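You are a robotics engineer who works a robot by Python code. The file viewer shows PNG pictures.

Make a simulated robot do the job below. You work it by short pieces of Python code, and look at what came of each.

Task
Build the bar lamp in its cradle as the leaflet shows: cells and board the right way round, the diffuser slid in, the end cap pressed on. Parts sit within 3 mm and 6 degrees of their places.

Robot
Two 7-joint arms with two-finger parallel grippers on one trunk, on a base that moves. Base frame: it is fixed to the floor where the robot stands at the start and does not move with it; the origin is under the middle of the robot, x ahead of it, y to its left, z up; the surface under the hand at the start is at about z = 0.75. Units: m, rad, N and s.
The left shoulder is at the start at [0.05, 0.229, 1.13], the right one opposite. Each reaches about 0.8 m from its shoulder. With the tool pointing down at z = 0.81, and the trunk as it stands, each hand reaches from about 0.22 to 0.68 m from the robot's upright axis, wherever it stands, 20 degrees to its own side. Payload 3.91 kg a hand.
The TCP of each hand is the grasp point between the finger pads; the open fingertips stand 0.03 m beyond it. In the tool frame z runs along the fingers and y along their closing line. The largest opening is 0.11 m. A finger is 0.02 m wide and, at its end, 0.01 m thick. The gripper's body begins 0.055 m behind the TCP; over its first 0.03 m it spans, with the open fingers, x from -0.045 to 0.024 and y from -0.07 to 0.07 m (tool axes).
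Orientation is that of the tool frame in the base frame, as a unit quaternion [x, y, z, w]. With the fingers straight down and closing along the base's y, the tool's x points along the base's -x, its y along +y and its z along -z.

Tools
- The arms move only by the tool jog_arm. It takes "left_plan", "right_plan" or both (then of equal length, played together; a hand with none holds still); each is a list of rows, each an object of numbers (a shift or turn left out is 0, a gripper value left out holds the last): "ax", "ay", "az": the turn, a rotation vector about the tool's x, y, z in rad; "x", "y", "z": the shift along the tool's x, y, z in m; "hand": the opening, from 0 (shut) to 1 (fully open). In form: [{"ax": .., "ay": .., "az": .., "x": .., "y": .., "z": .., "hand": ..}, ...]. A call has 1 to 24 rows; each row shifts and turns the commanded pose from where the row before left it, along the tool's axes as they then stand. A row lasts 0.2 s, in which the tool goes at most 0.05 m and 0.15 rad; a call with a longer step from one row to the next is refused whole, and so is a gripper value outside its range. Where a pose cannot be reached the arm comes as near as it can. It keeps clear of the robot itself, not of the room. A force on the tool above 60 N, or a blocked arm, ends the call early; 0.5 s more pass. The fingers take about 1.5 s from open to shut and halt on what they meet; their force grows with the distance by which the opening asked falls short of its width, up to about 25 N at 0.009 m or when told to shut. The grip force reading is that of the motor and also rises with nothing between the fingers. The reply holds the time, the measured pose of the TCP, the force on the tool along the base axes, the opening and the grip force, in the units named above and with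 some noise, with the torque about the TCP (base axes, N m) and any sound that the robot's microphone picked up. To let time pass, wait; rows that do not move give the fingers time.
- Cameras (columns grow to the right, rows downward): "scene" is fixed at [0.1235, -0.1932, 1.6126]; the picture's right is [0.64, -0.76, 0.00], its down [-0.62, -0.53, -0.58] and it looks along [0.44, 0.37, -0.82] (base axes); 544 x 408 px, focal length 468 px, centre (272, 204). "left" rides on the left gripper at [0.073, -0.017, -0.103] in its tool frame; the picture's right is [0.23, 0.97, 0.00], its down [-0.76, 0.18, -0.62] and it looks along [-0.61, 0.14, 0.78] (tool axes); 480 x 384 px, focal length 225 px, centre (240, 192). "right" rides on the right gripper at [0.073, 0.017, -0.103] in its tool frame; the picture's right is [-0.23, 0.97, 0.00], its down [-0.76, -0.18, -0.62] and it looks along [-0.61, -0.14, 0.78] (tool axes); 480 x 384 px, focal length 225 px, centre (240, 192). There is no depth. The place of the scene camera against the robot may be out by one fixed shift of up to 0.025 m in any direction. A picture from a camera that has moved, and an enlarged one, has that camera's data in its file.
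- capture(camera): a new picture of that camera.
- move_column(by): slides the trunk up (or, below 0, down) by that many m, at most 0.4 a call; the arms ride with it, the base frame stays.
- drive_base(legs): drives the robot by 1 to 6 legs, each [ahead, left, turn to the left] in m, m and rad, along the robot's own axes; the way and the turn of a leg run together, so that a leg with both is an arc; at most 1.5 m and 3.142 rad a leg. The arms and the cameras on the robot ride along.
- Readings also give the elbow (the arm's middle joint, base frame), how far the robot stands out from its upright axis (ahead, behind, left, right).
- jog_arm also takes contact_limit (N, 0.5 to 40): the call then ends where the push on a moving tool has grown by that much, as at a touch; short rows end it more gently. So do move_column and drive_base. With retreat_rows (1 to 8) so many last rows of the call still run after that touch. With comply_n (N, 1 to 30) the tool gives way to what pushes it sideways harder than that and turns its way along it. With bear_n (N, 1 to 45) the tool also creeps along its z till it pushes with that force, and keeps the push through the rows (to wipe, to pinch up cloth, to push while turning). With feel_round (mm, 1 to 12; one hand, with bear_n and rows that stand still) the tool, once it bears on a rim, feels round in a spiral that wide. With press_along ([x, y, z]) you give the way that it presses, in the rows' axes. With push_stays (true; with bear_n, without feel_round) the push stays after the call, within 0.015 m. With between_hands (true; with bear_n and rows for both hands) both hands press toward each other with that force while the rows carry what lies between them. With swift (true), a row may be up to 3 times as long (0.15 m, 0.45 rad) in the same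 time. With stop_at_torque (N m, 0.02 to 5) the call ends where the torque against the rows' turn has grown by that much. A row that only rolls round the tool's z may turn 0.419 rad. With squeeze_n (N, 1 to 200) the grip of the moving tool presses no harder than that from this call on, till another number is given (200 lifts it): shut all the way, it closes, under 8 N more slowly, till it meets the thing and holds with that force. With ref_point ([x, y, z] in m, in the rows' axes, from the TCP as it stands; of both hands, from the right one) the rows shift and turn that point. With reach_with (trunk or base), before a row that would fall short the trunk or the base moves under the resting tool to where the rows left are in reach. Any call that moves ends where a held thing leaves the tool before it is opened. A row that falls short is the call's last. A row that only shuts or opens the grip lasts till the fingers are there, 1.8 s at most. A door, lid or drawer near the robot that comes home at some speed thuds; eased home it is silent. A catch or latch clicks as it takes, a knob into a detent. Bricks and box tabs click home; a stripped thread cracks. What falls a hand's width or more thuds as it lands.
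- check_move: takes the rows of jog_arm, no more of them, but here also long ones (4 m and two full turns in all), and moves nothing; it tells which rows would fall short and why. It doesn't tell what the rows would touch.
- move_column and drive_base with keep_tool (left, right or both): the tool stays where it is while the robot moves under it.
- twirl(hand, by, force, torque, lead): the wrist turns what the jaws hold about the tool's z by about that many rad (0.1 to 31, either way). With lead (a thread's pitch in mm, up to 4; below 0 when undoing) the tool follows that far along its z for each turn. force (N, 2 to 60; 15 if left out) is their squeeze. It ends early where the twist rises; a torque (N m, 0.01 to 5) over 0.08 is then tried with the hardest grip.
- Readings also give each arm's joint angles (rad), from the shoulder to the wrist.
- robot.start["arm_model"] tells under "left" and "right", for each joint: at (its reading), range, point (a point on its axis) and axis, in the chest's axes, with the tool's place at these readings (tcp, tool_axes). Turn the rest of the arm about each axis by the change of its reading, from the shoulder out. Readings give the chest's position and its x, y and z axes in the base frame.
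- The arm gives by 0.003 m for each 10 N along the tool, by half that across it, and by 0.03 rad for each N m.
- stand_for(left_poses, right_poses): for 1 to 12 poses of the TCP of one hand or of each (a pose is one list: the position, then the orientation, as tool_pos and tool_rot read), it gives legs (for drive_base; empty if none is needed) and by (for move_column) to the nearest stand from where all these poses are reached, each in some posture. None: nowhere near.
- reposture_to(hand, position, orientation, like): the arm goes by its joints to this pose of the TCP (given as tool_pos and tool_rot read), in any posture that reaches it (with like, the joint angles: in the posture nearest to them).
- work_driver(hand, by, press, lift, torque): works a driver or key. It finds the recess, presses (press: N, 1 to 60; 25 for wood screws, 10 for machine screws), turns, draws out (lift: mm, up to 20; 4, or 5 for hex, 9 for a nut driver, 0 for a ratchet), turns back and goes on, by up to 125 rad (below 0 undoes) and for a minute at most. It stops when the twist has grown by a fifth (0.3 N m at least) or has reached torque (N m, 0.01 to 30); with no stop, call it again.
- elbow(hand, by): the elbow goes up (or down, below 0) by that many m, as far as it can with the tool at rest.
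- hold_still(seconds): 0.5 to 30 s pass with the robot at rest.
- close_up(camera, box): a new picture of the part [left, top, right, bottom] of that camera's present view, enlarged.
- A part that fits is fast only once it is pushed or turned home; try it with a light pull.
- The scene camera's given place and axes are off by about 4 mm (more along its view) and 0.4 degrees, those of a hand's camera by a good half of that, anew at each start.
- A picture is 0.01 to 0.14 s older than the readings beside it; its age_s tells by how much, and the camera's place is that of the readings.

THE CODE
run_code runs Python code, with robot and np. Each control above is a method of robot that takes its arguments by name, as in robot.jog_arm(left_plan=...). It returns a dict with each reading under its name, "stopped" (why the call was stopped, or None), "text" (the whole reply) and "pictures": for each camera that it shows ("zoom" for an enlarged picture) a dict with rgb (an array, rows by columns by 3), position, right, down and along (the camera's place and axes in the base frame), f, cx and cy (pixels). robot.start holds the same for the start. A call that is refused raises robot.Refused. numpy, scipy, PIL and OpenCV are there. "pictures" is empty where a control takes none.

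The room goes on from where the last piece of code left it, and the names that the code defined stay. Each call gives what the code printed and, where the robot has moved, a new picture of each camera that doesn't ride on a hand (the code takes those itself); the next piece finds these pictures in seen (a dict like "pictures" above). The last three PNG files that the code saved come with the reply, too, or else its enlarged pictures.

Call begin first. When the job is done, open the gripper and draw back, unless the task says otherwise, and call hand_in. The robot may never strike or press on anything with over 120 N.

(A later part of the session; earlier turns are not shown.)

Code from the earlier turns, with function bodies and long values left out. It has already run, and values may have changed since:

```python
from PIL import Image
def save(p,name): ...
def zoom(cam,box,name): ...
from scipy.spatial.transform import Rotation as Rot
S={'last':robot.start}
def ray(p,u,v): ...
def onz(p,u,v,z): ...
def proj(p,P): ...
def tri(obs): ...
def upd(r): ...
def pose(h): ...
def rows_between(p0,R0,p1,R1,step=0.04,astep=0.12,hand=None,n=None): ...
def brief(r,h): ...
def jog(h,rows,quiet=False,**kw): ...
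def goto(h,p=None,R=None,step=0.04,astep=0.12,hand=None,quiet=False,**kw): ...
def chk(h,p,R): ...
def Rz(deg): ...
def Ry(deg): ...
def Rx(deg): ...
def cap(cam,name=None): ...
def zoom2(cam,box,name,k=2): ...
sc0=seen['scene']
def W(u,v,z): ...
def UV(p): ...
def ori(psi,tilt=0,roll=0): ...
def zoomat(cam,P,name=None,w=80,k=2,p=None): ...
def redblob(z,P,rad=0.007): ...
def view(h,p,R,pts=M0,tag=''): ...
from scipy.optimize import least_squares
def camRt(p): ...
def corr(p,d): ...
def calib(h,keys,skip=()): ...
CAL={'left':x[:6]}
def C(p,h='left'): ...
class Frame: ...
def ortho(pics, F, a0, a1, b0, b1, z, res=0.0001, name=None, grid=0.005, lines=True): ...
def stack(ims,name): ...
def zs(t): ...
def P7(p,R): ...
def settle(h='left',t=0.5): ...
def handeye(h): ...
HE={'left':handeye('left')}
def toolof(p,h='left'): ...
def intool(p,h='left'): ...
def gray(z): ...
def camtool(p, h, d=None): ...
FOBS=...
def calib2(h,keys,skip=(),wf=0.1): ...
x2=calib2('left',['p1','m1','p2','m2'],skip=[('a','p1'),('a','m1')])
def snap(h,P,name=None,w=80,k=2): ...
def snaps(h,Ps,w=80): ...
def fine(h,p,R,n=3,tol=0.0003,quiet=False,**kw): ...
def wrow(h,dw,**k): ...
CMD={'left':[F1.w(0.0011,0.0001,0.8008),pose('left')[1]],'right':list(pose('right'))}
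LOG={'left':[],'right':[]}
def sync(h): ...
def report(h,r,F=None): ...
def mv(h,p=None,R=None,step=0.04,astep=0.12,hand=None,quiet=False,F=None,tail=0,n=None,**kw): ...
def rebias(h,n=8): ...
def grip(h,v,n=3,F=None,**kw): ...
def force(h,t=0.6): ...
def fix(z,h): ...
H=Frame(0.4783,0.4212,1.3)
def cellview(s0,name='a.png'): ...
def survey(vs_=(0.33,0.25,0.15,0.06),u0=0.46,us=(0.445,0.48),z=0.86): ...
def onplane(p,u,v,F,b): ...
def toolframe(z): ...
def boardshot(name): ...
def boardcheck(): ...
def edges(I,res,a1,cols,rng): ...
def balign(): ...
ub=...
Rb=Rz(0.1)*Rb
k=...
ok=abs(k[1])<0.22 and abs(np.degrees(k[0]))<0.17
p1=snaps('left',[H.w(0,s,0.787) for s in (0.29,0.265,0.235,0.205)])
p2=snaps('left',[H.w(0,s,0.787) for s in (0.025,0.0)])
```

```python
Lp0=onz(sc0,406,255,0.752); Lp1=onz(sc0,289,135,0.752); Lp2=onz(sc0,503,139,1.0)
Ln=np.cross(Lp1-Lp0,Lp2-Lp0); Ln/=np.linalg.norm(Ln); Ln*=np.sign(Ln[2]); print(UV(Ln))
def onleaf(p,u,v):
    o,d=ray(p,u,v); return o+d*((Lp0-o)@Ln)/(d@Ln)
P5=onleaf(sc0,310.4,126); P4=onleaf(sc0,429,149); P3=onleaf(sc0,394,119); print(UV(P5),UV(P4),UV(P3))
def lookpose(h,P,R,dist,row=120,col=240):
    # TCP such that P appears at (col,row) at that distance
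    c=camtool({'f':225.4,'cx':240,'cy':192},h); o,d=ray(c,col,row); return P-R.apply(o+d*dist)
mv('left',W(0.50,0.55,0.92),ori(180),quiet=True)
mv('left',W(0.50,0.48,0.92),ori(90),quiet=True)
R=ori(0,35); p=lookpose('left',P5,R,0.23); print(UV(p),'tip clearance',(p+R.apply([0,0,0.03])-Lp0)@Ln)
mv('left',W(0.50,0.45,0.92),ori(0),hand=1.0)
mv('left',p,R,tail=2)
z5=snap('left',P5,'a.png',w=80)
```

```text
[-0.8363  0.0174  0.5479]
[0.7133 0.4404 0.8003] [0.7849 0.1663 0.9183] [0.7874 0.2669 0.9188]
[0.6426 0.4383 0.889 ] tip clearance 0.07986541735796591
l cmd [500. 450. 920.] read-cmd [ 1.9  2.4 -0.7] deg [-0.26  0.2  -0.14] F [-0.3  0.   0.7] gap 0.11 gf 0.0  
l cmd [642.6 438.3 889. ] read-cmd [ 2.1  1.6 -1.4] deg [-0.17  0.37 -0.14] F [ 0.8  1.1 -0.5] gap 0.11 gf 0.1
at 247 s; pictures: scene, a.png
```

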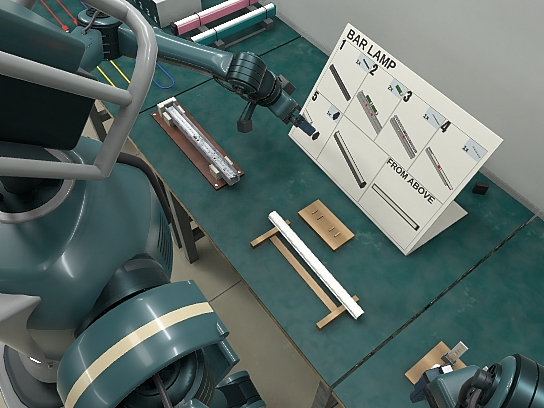

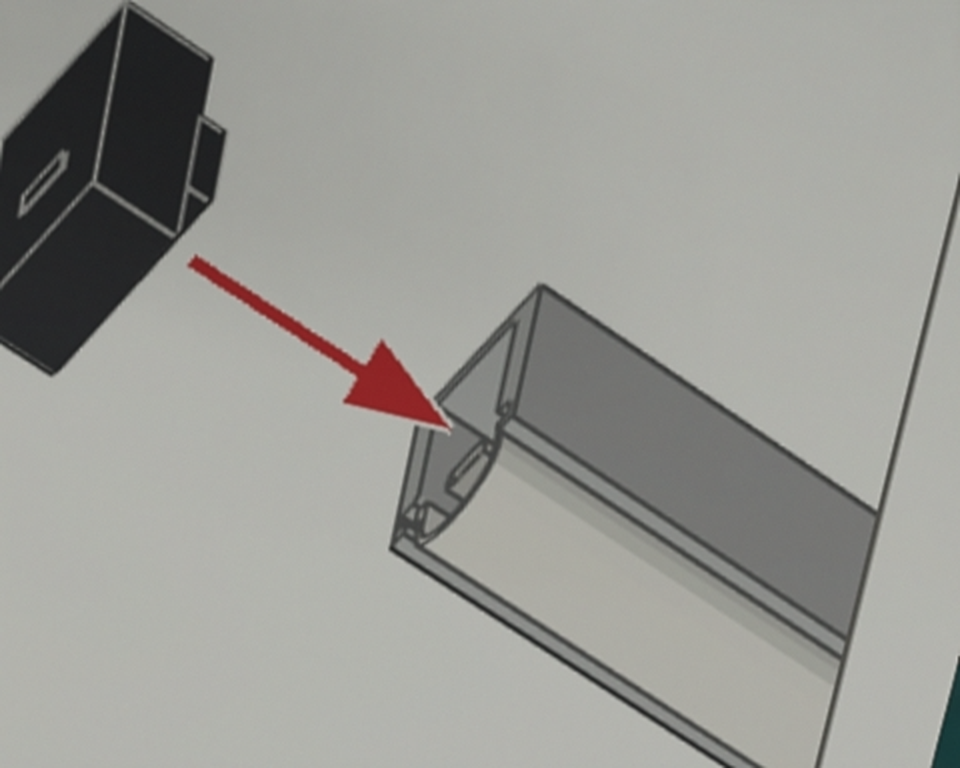

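```python
rebias('left',6)
mv('left',W(0.48,0.56,0.93),ori(0,10))
sync('right'); print(UV(CMD['right'][0]))
mv('right',W(0.42,-0.10,1.0),ori(-60))
mv('right',W(0.49,0.10,0.88),ori(-90),tail=2)
p=cap('right','c.png')
ra=zoom2('right',[125,140,205,204],'a.png'); rb=zoom2('right',[295,100,375,164],'b.png')
print(S['last']['right_finger_gap'],S['last']['right_joint angles'])
```

```text
bias [ 1.5178  1.2754 -1.2628] [-0.2496  0.2336  0.0028] n 6
l cmd [480. 560. 930.] read-cmd [-1.1 -1.2  0. ] deg [ 0.02 -0.41 -0.19] F [0.5 0.1 0.4] gap 0.11 gf 0.0  
[ 0.3605 -0.21    1.0595]
r cmd [ 420. -100. 1000.] read-cmd [ 0.2 -0.   1. ] deg [-0.02  0.26 -0.15] F [ 0.   0.3 -0.4] gap 0.11 gf 0.1  
r cmd [490. 100. 880.] read-cmd [-1.7  0.4  0.3] deg [-0.21 -0.27  0.03] F [-0.7  0.3 -0.7] gap 0.11 gf 0.1  
0.11 [1.337, 0.724, -1.491, 2.03, -1.765, 1.585, -0.272]
at 252 s; pictures: scene, c.png, a.png, b.png
```

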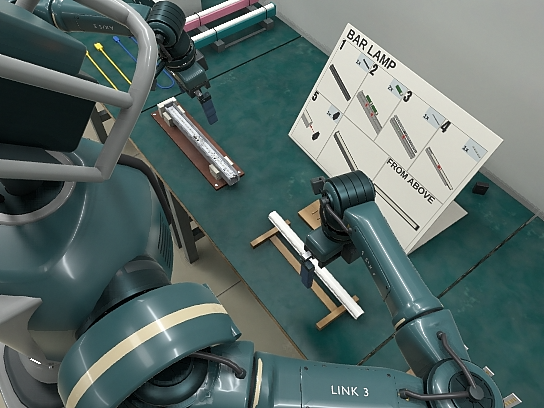

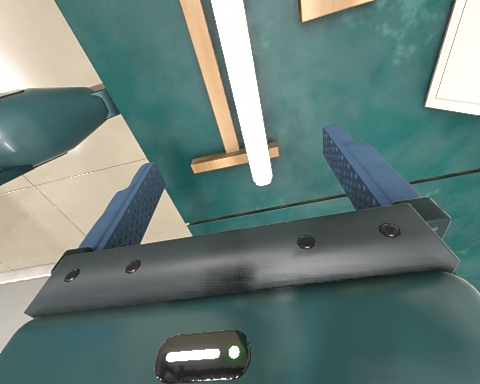

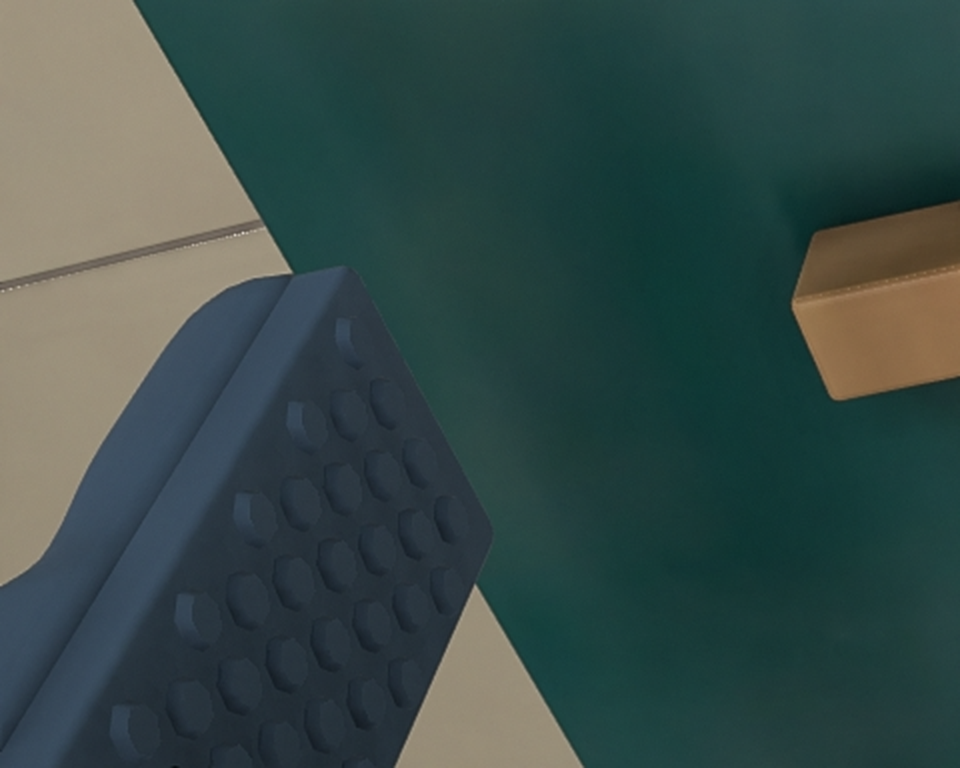

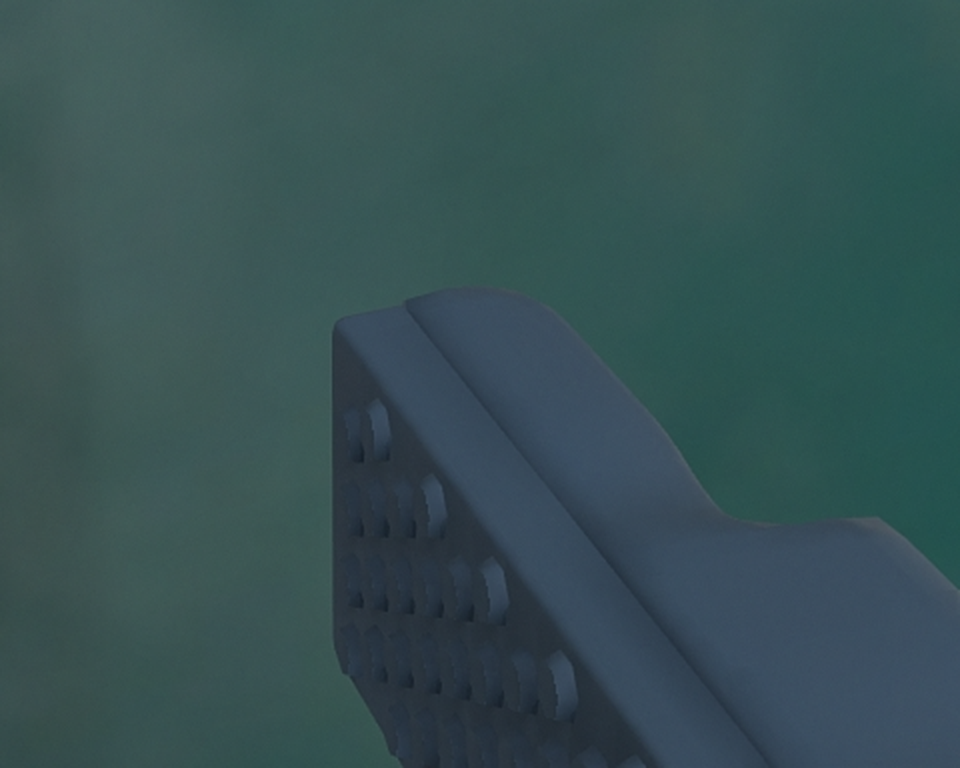

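```python
Ml=HE['left'][0].as_matrix(); Sy=np.diag([1,-1,1]); Sx=np.diag([-1,1,1])
HE['right']=(Rot.from_matrix(Sy@Ml@Sx),HE['left'][1]*[1,-1,1],None)
pt,Rt=toolof(ra,'right'); print((pt-pose('right')[0])*1000,np.degrees((Rt*pose('right')[1].inv()).as_rotvec()))
FOBS['right']=[(ra,351,264,1,-1,0.11),(ra,495,535,-1,-1,0.11),(rb,333,319,1,1,0.11),(rb,333,648,-1,1,0.11)]
def resR(x):
    out=[]
    for z,a,b,sx,sy,g in FOBS['right']:
        q=camtool(z,'right',x); P=np.array([sx*x2[6],sy*(g/2+x2[7]),0.03])
        out+=list((proj(q,P)-[a/2,b/2])*np.linalg.norm(P-q['position'])/z['f']/0.0001)
    return np.r_[out,x[:3]/0.004,x[3:6]/0.002]
s=least_squares(resR,np.zeros(6),x_scale=0.001); print(resR(s.x).round(1),np.degrees(s.x[:3]),s.x[3:]*1000)
CAL['right']=s.x
D1=Frame(0.4987,0.160,0.1)
mv('right',D1.w(0,-0.03,0.85),ori(-89.9),hand=0.24,F=D1)
r=mv('right',D1.w(0,-0.03,0.815),step=0.012,tail=4,F=D1)
ps=snaps('right',[D1.w(0,b,0.767) for b in (0.035,0.005,-0.025,-0.06)],w=100)
ortho(ps,D1,-0.025,0.025,-0.08,0.05,0.7657,name='a.png'); print(D1.l(ps[0]['tool'][0]))
```

```text
[ 0.2339  0.1296 -0.7519] [-0.0269  0.0831  0.0218]
[-0.3  0.7  0.3 -0.8 -0.2 -0.4  0.2  0.3  0.5  0.7 -0.4  0.5 -0.7 -0.1] [ 0.1109  0.1567 -0.1008] [ 1.0616 -1.4939 -0.2262]
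r cmd [ -0. -30. 850.] read-cmd [-1.4  1.8  0. ] deg [ 0.11 -0.23  0.09] F [-1.   0.2  0.2] gap 0.0553 gf 0.0  
r cmd [ -0. -30. 815.] read-cmd [0.  0.  1.3] deg [-0.23 -0.11  0.09] F [-0.8  0.1  0.7] gap 0.0259 gf 0.1  
[-0.0002 -0.0302  0.8152]
at 255 s; pictures: scene, a.png
```

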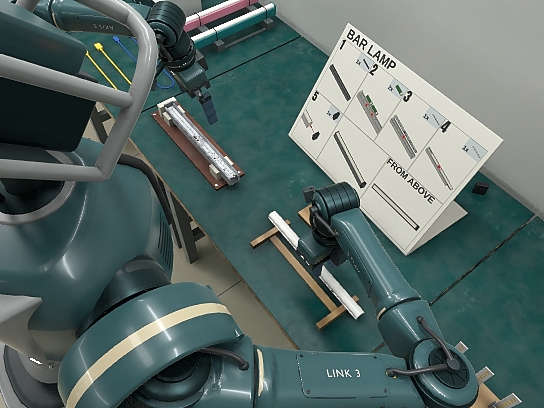

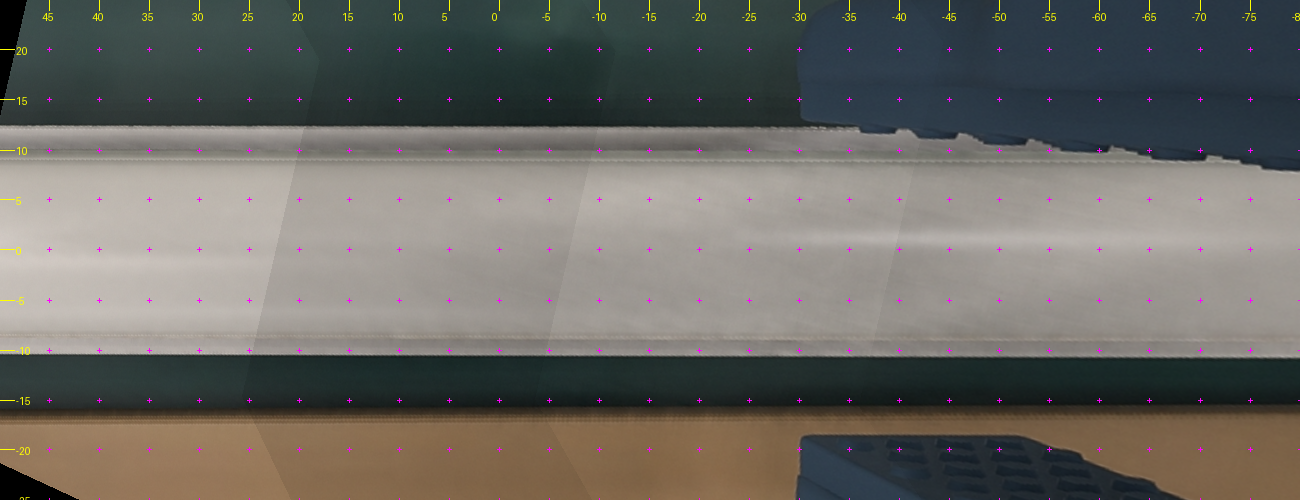

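```python
r=mv('right',D1.w(0.0009,-0.03,0.808),ori(-90.1),hand=0.188,step=0.004,tail=4,F=D1)
assert 0.019<r['right_finger_gap']<0.0225
r=mv('right',D1.w(0.0009,-0.03,0.7995),step=0.003,tail=4,F=D1)
for zt in (0.7975,0.7962,0.7949,0.7936):
    r=mv('right',D1.w(0.0009,-0.03,zt),tail=6,F=D1)
    if r['right_wrist_force'][2]>1.3: break
zfl=zt+r['right_wrist_force'][2]*0.0003; print(zfl)
zz=snap('right',D1.w(0,-0.03,0.767),'a.png',w=120)
```

```text
r cmd [  0.9 -30.  808. ] read-cmd [-0.7 -0.5  0.5] deg [-0.14 -0.18  0.29] F [ 0.3 -0.3  0.5] gap 0.021 gf 0.0  
r cmd [  0.9 -30.  799.5] read-cmd [1.3 0.3 1.5] deg [-0.23 -0.11  0.29] F [0.  0.4 0.1] gap 0.021 gf 0.0  
r cmd [  0.9 -30.  797.5] read-cmd [1.3 0.6 2.1] deg [-0.23 -0.11  0.29] F [ 0.   0.2 -0.2] gap 0.021 gf 0.0  
r cmd [  0.9 -30.  796.2] read-cmd [-0.6  1.1  2. ] deg [-0.23 -0.11  0.29] F [ 0.4 -0.  -0.3] gap 0.021 gf 0.1  
r cmd [  0.9 -30.  794.9] read-cmd [-0.4  1.2  1.2] deg [-0.23 -0.11  0.29] F [-0.1 -0.  -0.6] gap 0.021 gf 0.0  
r cmd [  0.9 -30.  793.6] read-cmd [-0.3  1.2  2. ] deg [-0.14 -0.18  0.29] F [0.3 0.1 1.3] gap 0.021 gf 0.1  
0.79399
at 263 s; pictures: scene, a.png
```

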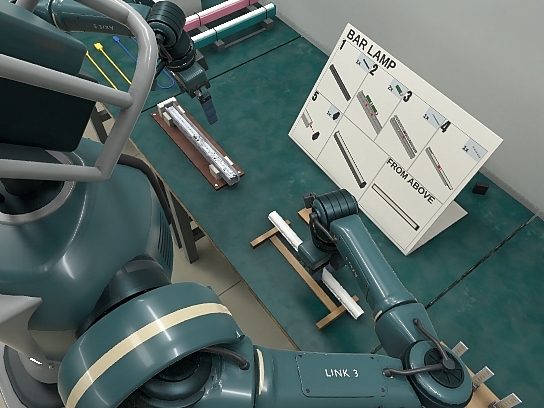

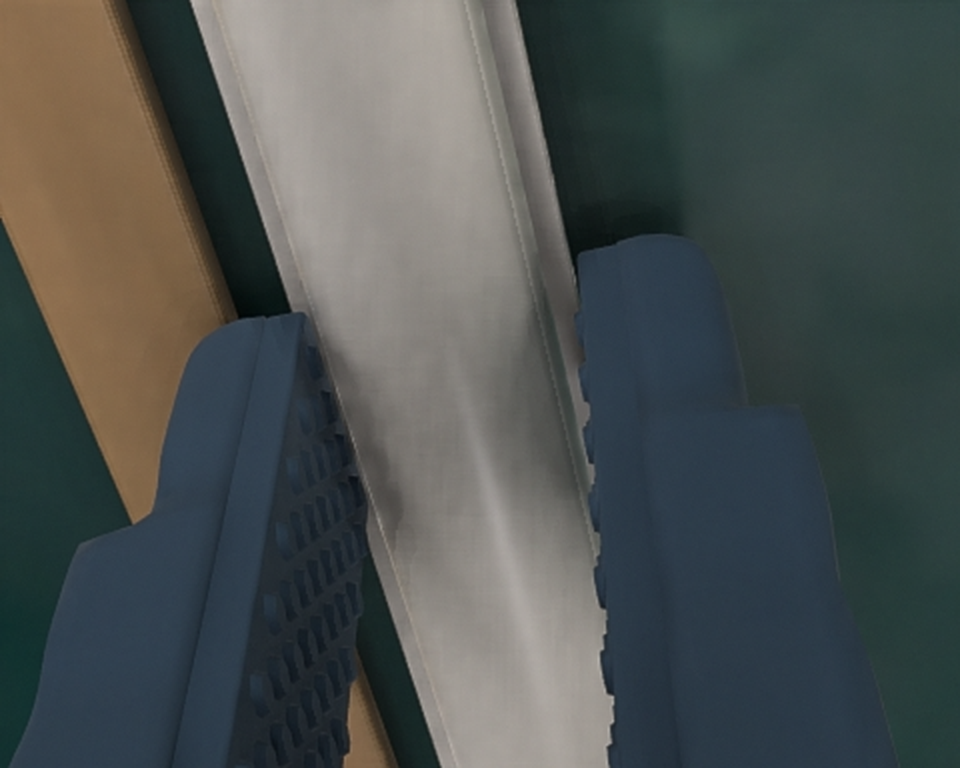

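```python
rebias('right',6)
print(D1.l(CMD['right'][0]))
mv('right',D1.w(0.0009,-0.03,0.7970),ori(-90.0),tail=3,F=D1)
r=grip('right',0.0,n=4,squeeze_n=20,F=D1)
zref=pose('right')[0][2]
mv('right',D1.w(0.0009,-0.03,0.805),step=0.003,F=D1)
mv('right',D1.w(0.0009,-0.03,0.8225),step=0.006,F=D1)
mv('right',H.w(0,-0.174-0.020,0.8225),ori(-88.7),step=0.015,astep=0.01,F=H,tail=3)
zoom2('scene',[205,150,295,218],'a.png')
R=ori(5,38); Pe=H.w(0,-0.003,0.791); p=lookpose('left',Pe,R,0.185,row=125); print(UV(p),'tips',UV(p+R.apply([0,0.065,0.03])),UV(p+R.apply([0,-0.065,0.03])))
p0,R0=pose('left'); print(robot.check_move(left_plan=rows_between(p0,R0,p,R,n=6))['text'])
```

```text
bias [0.1225 0.6353 1.55  ] [-0.2014 -0.1334  0.2922] n 6
[ 0.001  -0.0294  0.7951]
r cmd [  0.9 -30.  797. ] read-cmd [ 0.1 -0.9  0.2] deg [ 0.12  0.34 -0.38] F [ 0.7  0.5 -0.1] gap 0.021 gf 0.0  
r cmd [  0.9 -30.  797. ] read-cmd [ 0.1 -0.9  0.2] deg [ 0.12  0.34 -0.38] F [ 0.5 -0.3  0.3] gap 0.0174 gf 20.2  
r cmd [  0.9 -30.  805. ] read-cmd [-0.  -0.9 -0.2] deg [ 0.12  0.34 -0.38] F [-0.2  0.8  0.2] gap 0.0174 gf 19.6  
r cmd [  0.9 -30.  822.5] read-cmd [ 0.  -0.8 -0.9] deg [ 0.12  0.34 -0.38] F [-0.8  0.  -0.1] gap 0.0174 gf 19.6  
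r cmd [  -0.  -194.   822.5] read-cmd [ 0.2 -0.3  0.3] deg [ 0.41 -0.04 -0.21] F [ 0.4 -0.5 -0.5] gap 0.0174 gf 19.7  
[0.4395 0.4154 0.8491] tips [0.4523 0.4818 0.8255] [0.4636 0.3523 0.8255]
every row is in reach
at 269 s; pictures: scene, a.png
```

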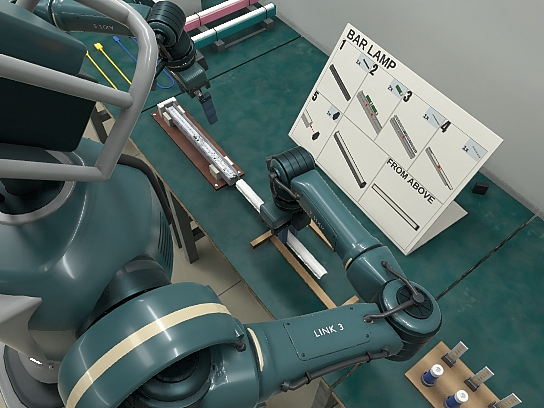

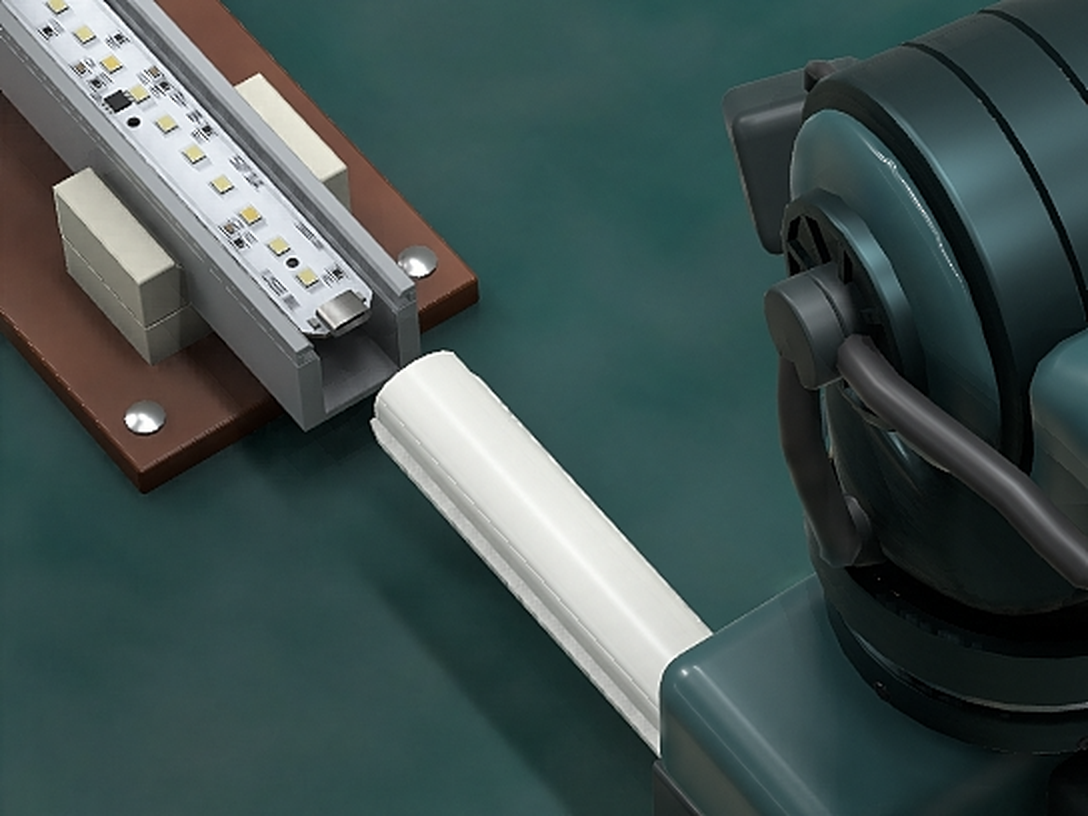

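```python
mv('left',W(0.43,0.50,0.90),ori(5,25),step=0.03)
mv('left',W(0.432,0.422,0.842),ori(5,40),step=0.02,tail=3)
p=cap('left','b.png')
zo=snap('left',H.w(0,-0.008,0.789),'a.png',w=80)
zoom2('scene',[205,150,295,218],'c.png')
```

```text
l cmd [430. 500. 900.] read-cmd [9.6 9.5 5.3] deg [-0.15  2.65 -0.81] F [-0.5  0.4 -0.1] gap 0.11 gf 0.1  left hand out of reach, approached as far as the arm can: row 3 (row 3: joint 4 at its end (1 is at the shoulder); short by 0.016 m and 0.052 rad)
l cmd [432. 422. 842.] read-cmd [ 8.5 85.9 60.2] deg [-1.02 17.43 -0.93] F [-0.7 -0.4  0.8] gap 0.11 gf 0.1  left hand out of reach, approached as far as the arm can: row 1 (row 1: joint 4 at its end (1 is at the shoulder); short by 0.016 m and 0.052 rad)
at 272 s; pictures: scene, b.png, a.png, c.png
```

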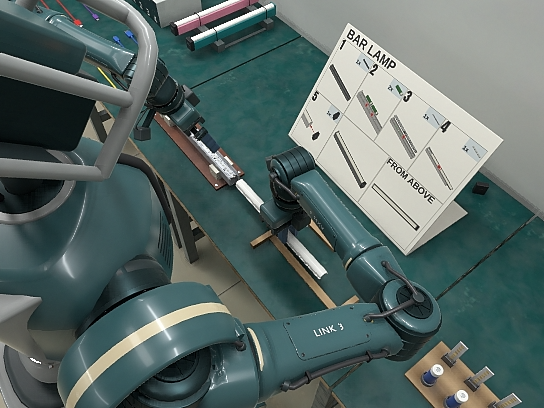

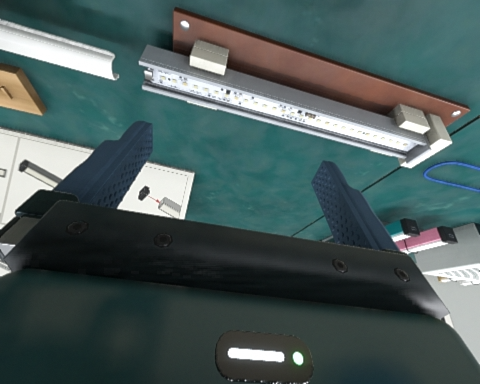

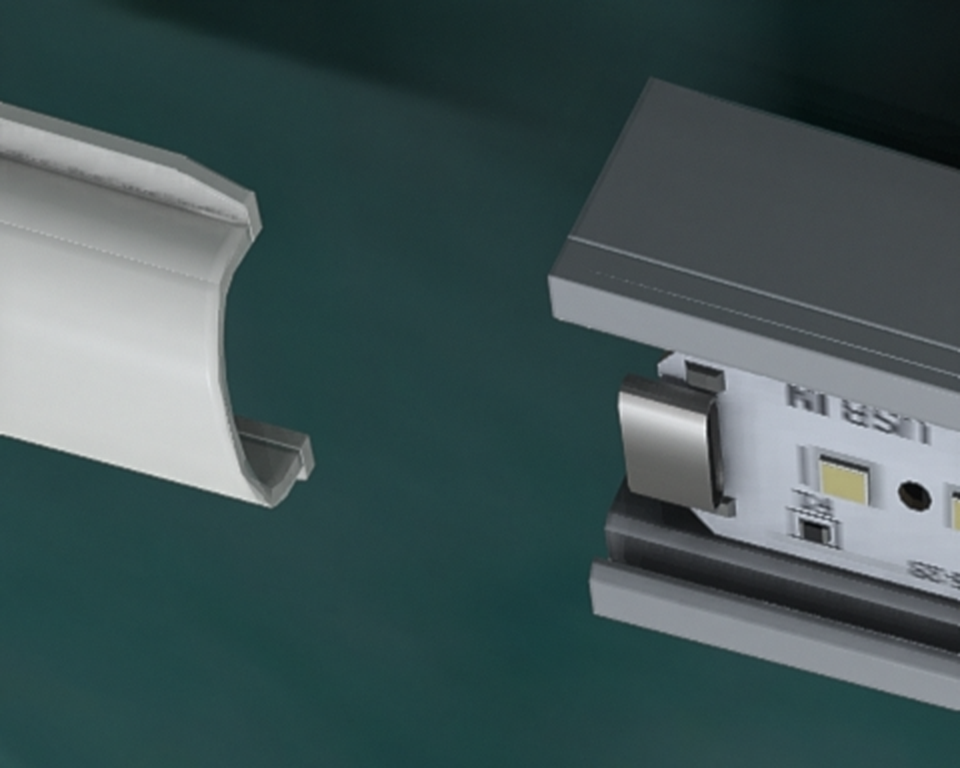

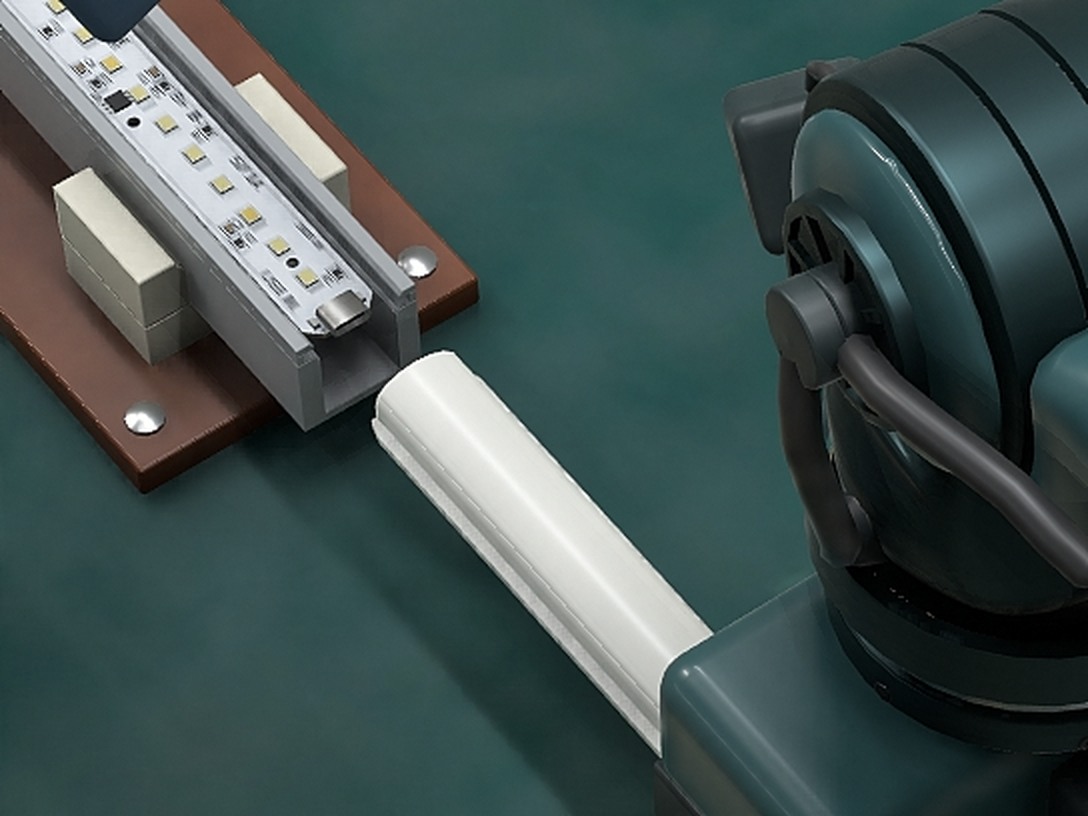

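```python
def mv(h,p=None,R=None,step=0.04,astep=0.12,hand=None,quiet=False,F=None,tail=0,n=None,**kw):
    p0,R0=CMD[h]; p=p0 if p is None else np.array(p,float); R=R0 if R is None else R
    rows=rows_between(p0,R0,p,R,step,astep,hand,n)+[{'x':0.0}]*tail
    for i in range(0,len(rows),24):
        r=jog(h,rows[i:i+24],quiet=True,**kw); bad=bool(r['stopped']) or 'out of reach' in r['text']
        if bad: break
    r['bad']=bad
    if bad: sync(h)
    else:
        CMD[h]=[p,R]; p1,R1=pose(h); LOG[h].append(np.r_[p1-p,(R1*R.inv()).as_rotvec()])
    if not quiet or bad: report(h,r,F)
    return r
sync('left')
r=mv('left',W(0.445,0.43,0.86),ori(5,22),step=0.03)
if not r['bad']: r=mv('left',W(0.442,0.412,0.845),ori(5,38),step=0.02,tail=3)
p=cap('left','b.png')
zo=snap('left',H.w(0,-0.008,0.789),'a.png',w=80)
zoom2('scene',[205,150,295,218],'c.png')
```

```text
l cmd [445. 430. 860.] read-cmd [1.1 0.1 0.9] deg [-0.09  0.25  0.23] F [-0.5 -0.3  0.3] gap 0.11 gf 0.0  
l cmd [442. 412. 845.] read-cmd [-0.3 -0.4  1.2] deg [-0.06 -0.19  0.11] F [-0.4 -0.1  0.5] gap 0.11 gf 0.0
at 274 s; pictures: scene, b.png, a.png, c.png
```

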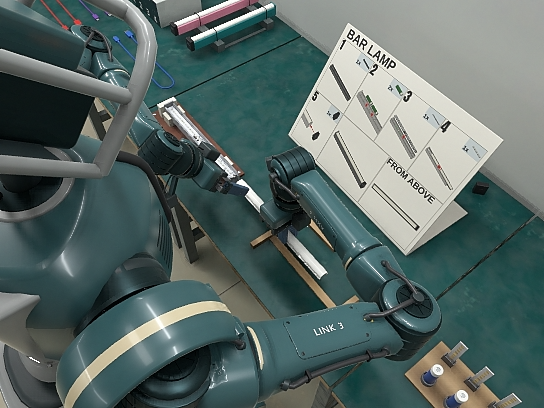

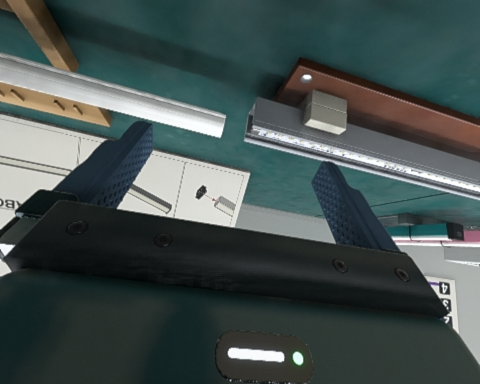

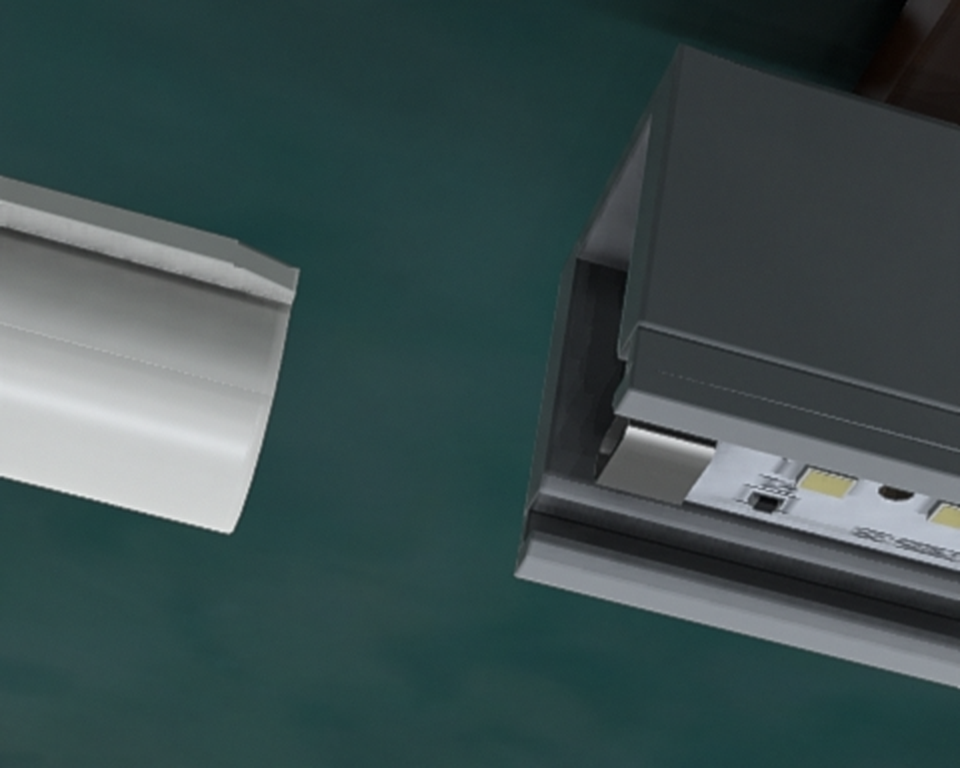

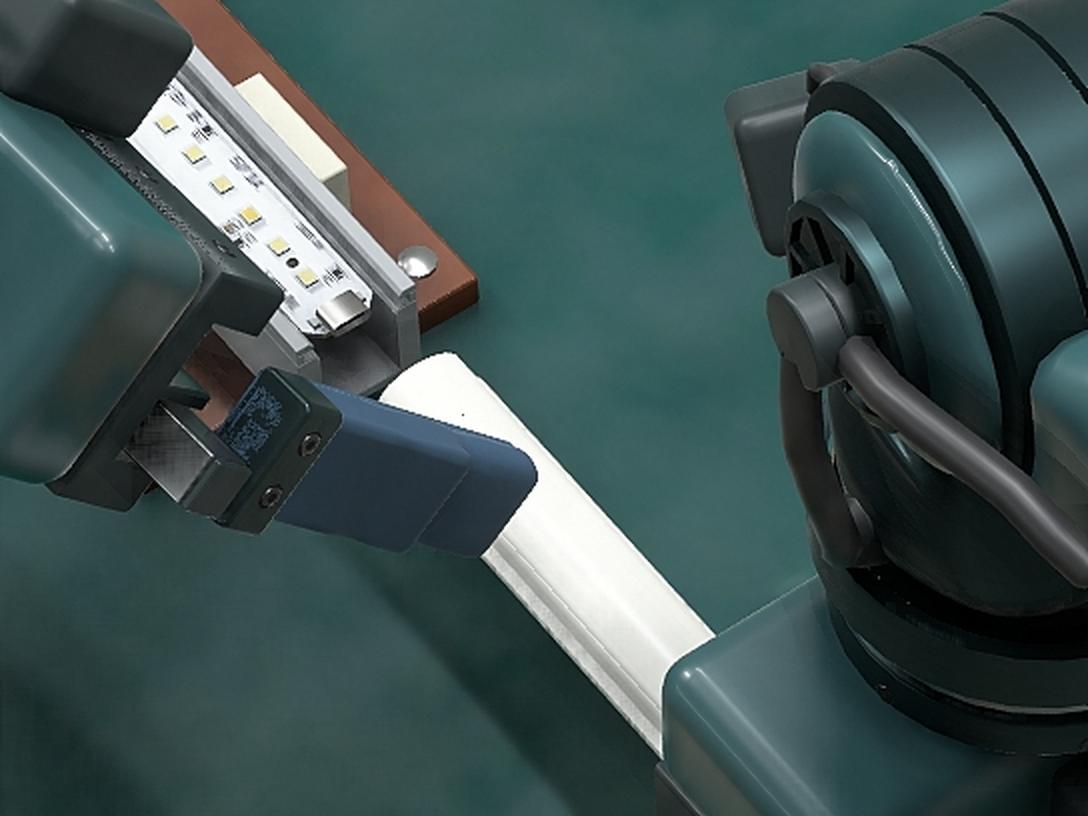

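```python
from scipy.ndimage import map_coordinates, gaussian_filter1d
def lineoff(pics,a,z,ss,pol,rng=0.002,F=None,half=0.002,c0=0.0):
    F=F or H; out=[]
    for s_ in ss:
        P=F.w(a,s_,z); best=None
        for p in pics:
            c=proj(p,P); hh,ww=p['rgb'].shape[:2]; m=min(c[0],ww-c[0],c[1],hh-c[1])
            if best is None or m>best[0]: best=(m,p)
        m,p=best
        if m<25: continue
        d=F.R.inv().apply(P-p['position']); n=np.array([-d[2],0,d[0]]); n/=np.linalg.norm(n)
        if n[0]+n[2]<0: n=-n
        t=np.arange(c0-rng,c0+rng,0.00004); g=gray(p); pr=0
        for ds in np.linspace(-half,half,15):
            Q=F.w(a,s_+ds,z)[None]+t[:,None]*F.R.apply(n)[None]; dd=Q-p['position']; zz=dd@p['along']
            uu=p['cx']+p['f']*(dd@p['right'])/zz-.5; vv=p['cy']+p['f']*(dd@p['down'])/zz-.5
            pr=pr+map_coordinates(g,[vv,uu],order=1,mode='nearest')
        gr=pol*gaussian_filter1d(pr/15,3,order=1); i=np.argmax(gr[4:-4])+4
        out.append((s_*1000,t[i]*1000,gr[i],n[0],n[2]))
    return np.array(out)
def scenez(box):
    p=robot.close_up(camera='scene',box=box)['pictures']['zoom']; q=dict(p); q['position']=np.array(p['position'])+SOFF; return q
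SOFF=np.zeros(3)
sz=scenez([205,150,295,218])
def regscene(x):
    q=dict(sz); q['position']=sz['position']+x
    return np.r_[proj(q,H.w(0.0135,0,0.7934))-[415/2,288/2],proj(q,H.w(-0.0135,0,0.7934))-[298/2,354/2],x*100]
SOFF=least_squares(regscene,np.zeros(3),x_scale=0.001).x; print(SOFF,regscene(SOFF))
def measure(snose,show=True):
    sz=scenez([195,140,285,208])
    lp=snaps('left',[H.w(-0.012,s_,0.789) for s_ in (0.035,-0.003,-0.035)])
    hs=lineoff([sz],0.0135,0.7934,np.arange(0.004,0.036,0.004),-1)
    ds=lineoff([sz],0.0115,0.7911,snose-np.arange(0.008,0.06,0.006),-1,rng=0.004)
    hl=lineoff(lp,0.0135,0.7934,np.arange(0.004,0.05,0.006),-1,rng=0.003)
    dl=lineoff(lp,-0.0115,0.7894,snose-np.arange(0.008,0.05,0.006),1,rng=0.005)
    if show:
        for n,x in dict(hs=hs,ds=ds,hl=hl,dl=dl).items(): print(n,x[:,1].round(2),x[:,2].round(1),x[0,3:].round(2))
    return sz,lp,hs,ds,hl,dl
sz,lp,hs,ds,hl,dl=measure(-0.02)
stack([ortho([sz],H,-0.025,0.025,-0.09,0.04,0.7911),ortho(lp,H,-0.03,0.035,-0.09,0.04,0.7894)],'a.png')
```

```text
[-0.005  -0.0014  0.0026] [ 0.5213 -0.5684 -0.5247  0.5718 -0.4967 -0.1363  0.2645]
hs [0.16 0.24 0.24 0.24 0.24 0.24 0.24 0.16] [ 5.5  8.   9.8  9.7 10.1  8.1  8.8  2.8] [0.92 0.38]
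ds [ 0.12  0.12  0.08  0.04  0.04  0.    0.   -0.04 -0.04] [14.1 14.2 13.9 14.  14.1 14.4 14.8 14.8 14. ] [0.92 0.38]
hl [0.84 0.84 0.8  0.8  0.76 0.76 0.76 0.72] [11.9 12.  12.  10.9 10.8 10.9 11.  11.3] [0.46 0.89]
dl [2.16 2.16 2.12 2.12 2.08 2.08] [7.2 7.  7.  6.8 6.8 6.8] [0.54 0.84]
at 274 s; pictures: a.png
```

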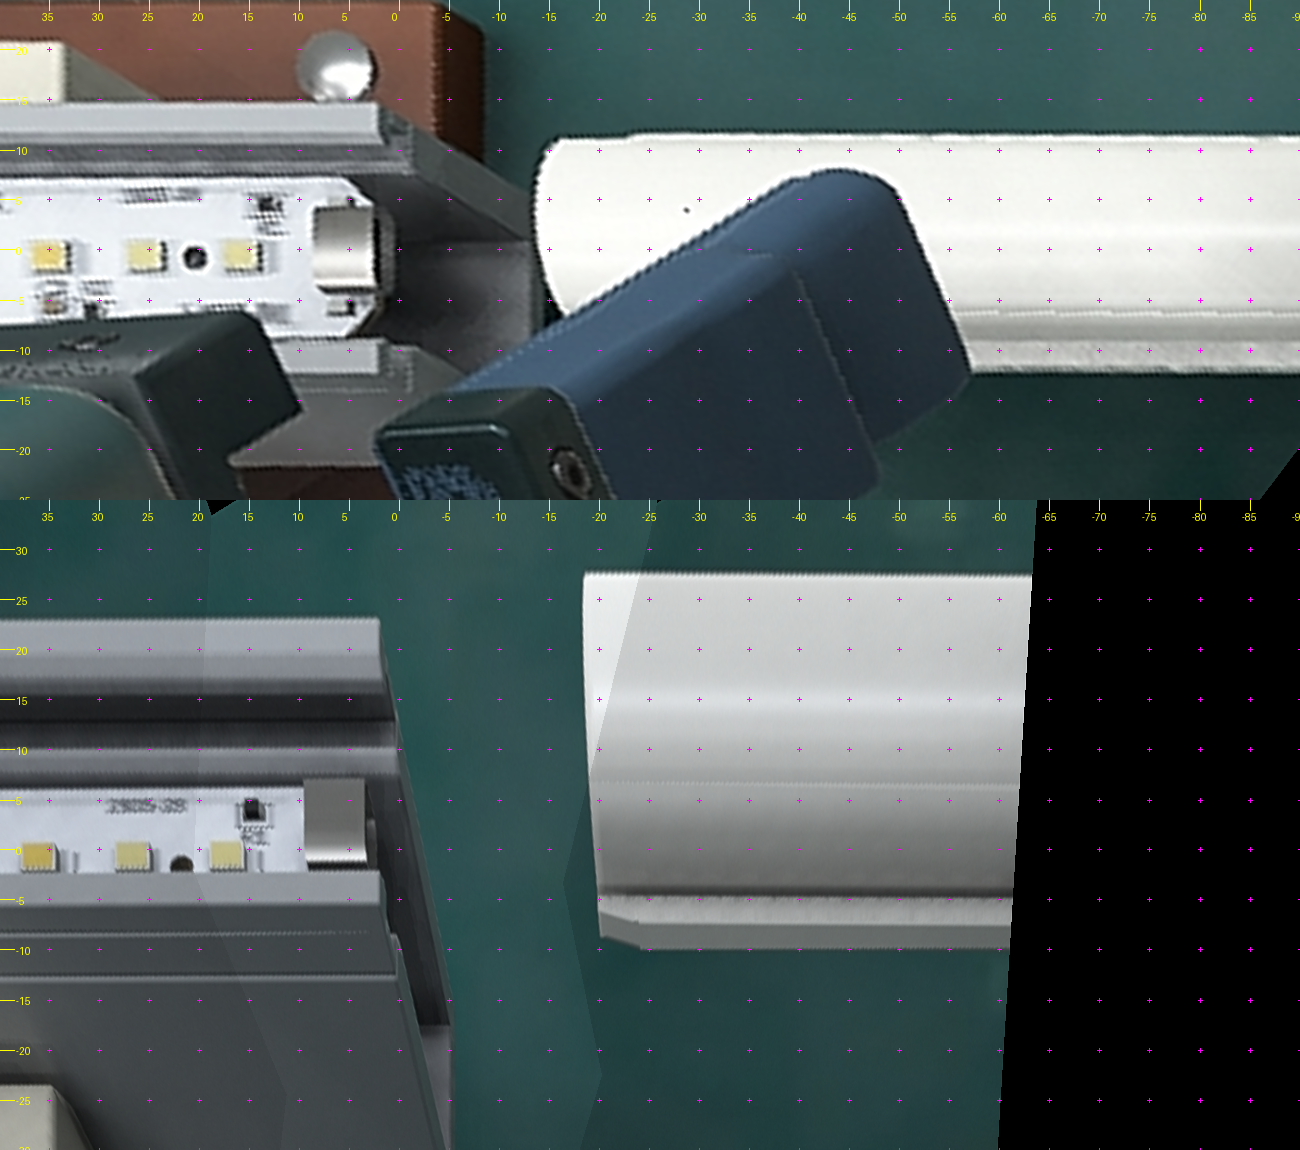

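```python
dt=lineoff(lp,-0.004,0.800,-0.02-np.arange(0.008,0.05,0.006),-1,rng=0.004); print(dt[:,1])
DT0=np.mean(dt[:,1]-(dl[:,1]-1.7*0.84)); print(DT0)
def align(snose,name='a.png'):
    sz,lp,hs,ds,hl,dl=measure(snose,False)
    dt=lineoff(lp,-0.004,0.800,snose-np.arange(0.008,0.05,0.006),-1,rng=0.004)
    hs=hs[1:-1]
    f=lambda x:np.polyfit(x[:,0],x[:,1],1)
    k1=f(ds)-np.array([0,hs[:,1].mean()]); k2=f(dt)-[0,DT0]-f(hl)
    A=np.array([[0.92,0.38],[0.52,0.85]])
    off=np.linalg.solve(A,[np.polyval(k1,snose*1000),np.polyval(k2,snose*1000)]); ang=np.degrees(np.linalg.solve(A,[k1[0],k2[0]]))
    print('nose du,dz',off.round(2),'slope u,z deg',ang.round(2),'hs',hs[:,1].mean().round(2),'hl',hl[:,1].mean().round(2))
    if name:
        a=Image.fromarray(sz['rgb']).crop((100,80,400,320)).resize((900,720),Image.LANCZOS); b=Image.fromarray(lp[1]['rgb']).resize((900,720),Image.LANCZOS)
        I=Image.new('RGB',(1800,720)); I.paste(a,(0,0)); I.paste(b,(900,0)); I.save(name)
    return off,ang
align(-0.02,None)
Rd=Rot.from_rotvec(np.radians(H.R.apply([-0.3,0,0])))*CMD['right'][1]
dpos=np.array([0,-0.174-0.0025,0.8225+0.0009])
r=mv('right',H.w(*dpos),Rd,step=0.004,F=H,tail=4)
off,ang=align(-0.0025)
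```

```text
[ 0.04  0.    0.    0.   -0.04]
Traceback (most recent call last):
  File "code68", line 3, in <module>
    DT0=np.mean(dt[:,1]-(dl[:,1]-1.7*0.84)); print(DT0)
                ~~~~~~~^^~~~~~~~~~~~~~~~~~
ValueError: operands could not be broadcast together with shapes (5,) (6,)
at 274 s; pictures: none, as the robot has not moved
```

```python
DT0=np.mean(dt[:,1]-(dl[:5,1]-1.7*0.84)); print(DT0)
def align(snose,name='a.png'):
    sz,lp,hs,ds,hl,dl=measure(snose,False)
    dt=lineoff(lp,-0.004,0.800,snose-np.arange(0.008,0.05,0.006),-1,rng=0.004)
    hs=hs[1:-1]
    f=lambda x:np.polyfit(x[:,0],x[:,1],1)
    k1=f(ds)-np.array([0,hs[:,1].mean()]); k2=f(dt)-[0,DT0]-f(hl)
    A=np.array([[0.92,0.38],[0.52,0.85]])
    off=np.linalg.solve(A,[np.polyval(k1,snose*1000),np.polyval(k2,snose*1000)]); ang=np.degrees(np.linalg.solve(A,[k1[0],k2[0]]))
    print('nose du,dz',off.round(2),'slope u,z deg',ang.round(2),'hs',hs[:,1].mean().round(2),'hl',hl[:,1].mean().round(2))
    if name:
        a=Image.fromarray(sz['rgb']).crop((100,80,400,320)).resize((900,720),Image.LANCZOS); b=Image.fromarray(lp[1]['rgb']).resize((900,720),Image.LANCZOS)
        I=Image.new('RGB',(1800,720)); I.paste(a,(0,0)); I.paste(b,(900,0)); I.save(name)
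    return off,ang
align(-0.02,None)
Rd=Rot.from_rotvec(np.radians(H.R.apply([-0.3,0,0])))*CMD['right'][1]
dpos=np.array([0,-0.174-0.0025,0.8225+0.0009])
r=mv('right',H.w(*dpos),Rd,step=0.004,F=H,tail=4)
off,ang=align(-0.0025)
```

```text
-0.7000000000000084
nose du,dz [-0.04 -0.14] slope u,z deg [0.1 0.3] hs 0.24 hl 0.79
r cmd [  -0.  -176.5  823.4] read-cmd [0.7 0.8 0.2] deg [ 0.21  0.07 -0.21] F [-0.6  0.4 -0.9] gap 0.0172 gf 19.6  
nose du,dz [-0.69  2.01] slope u,z deg [-5.16 12.65] hs 0.24 hl 0.69
at 276 s; pictures: scene, a.png
```

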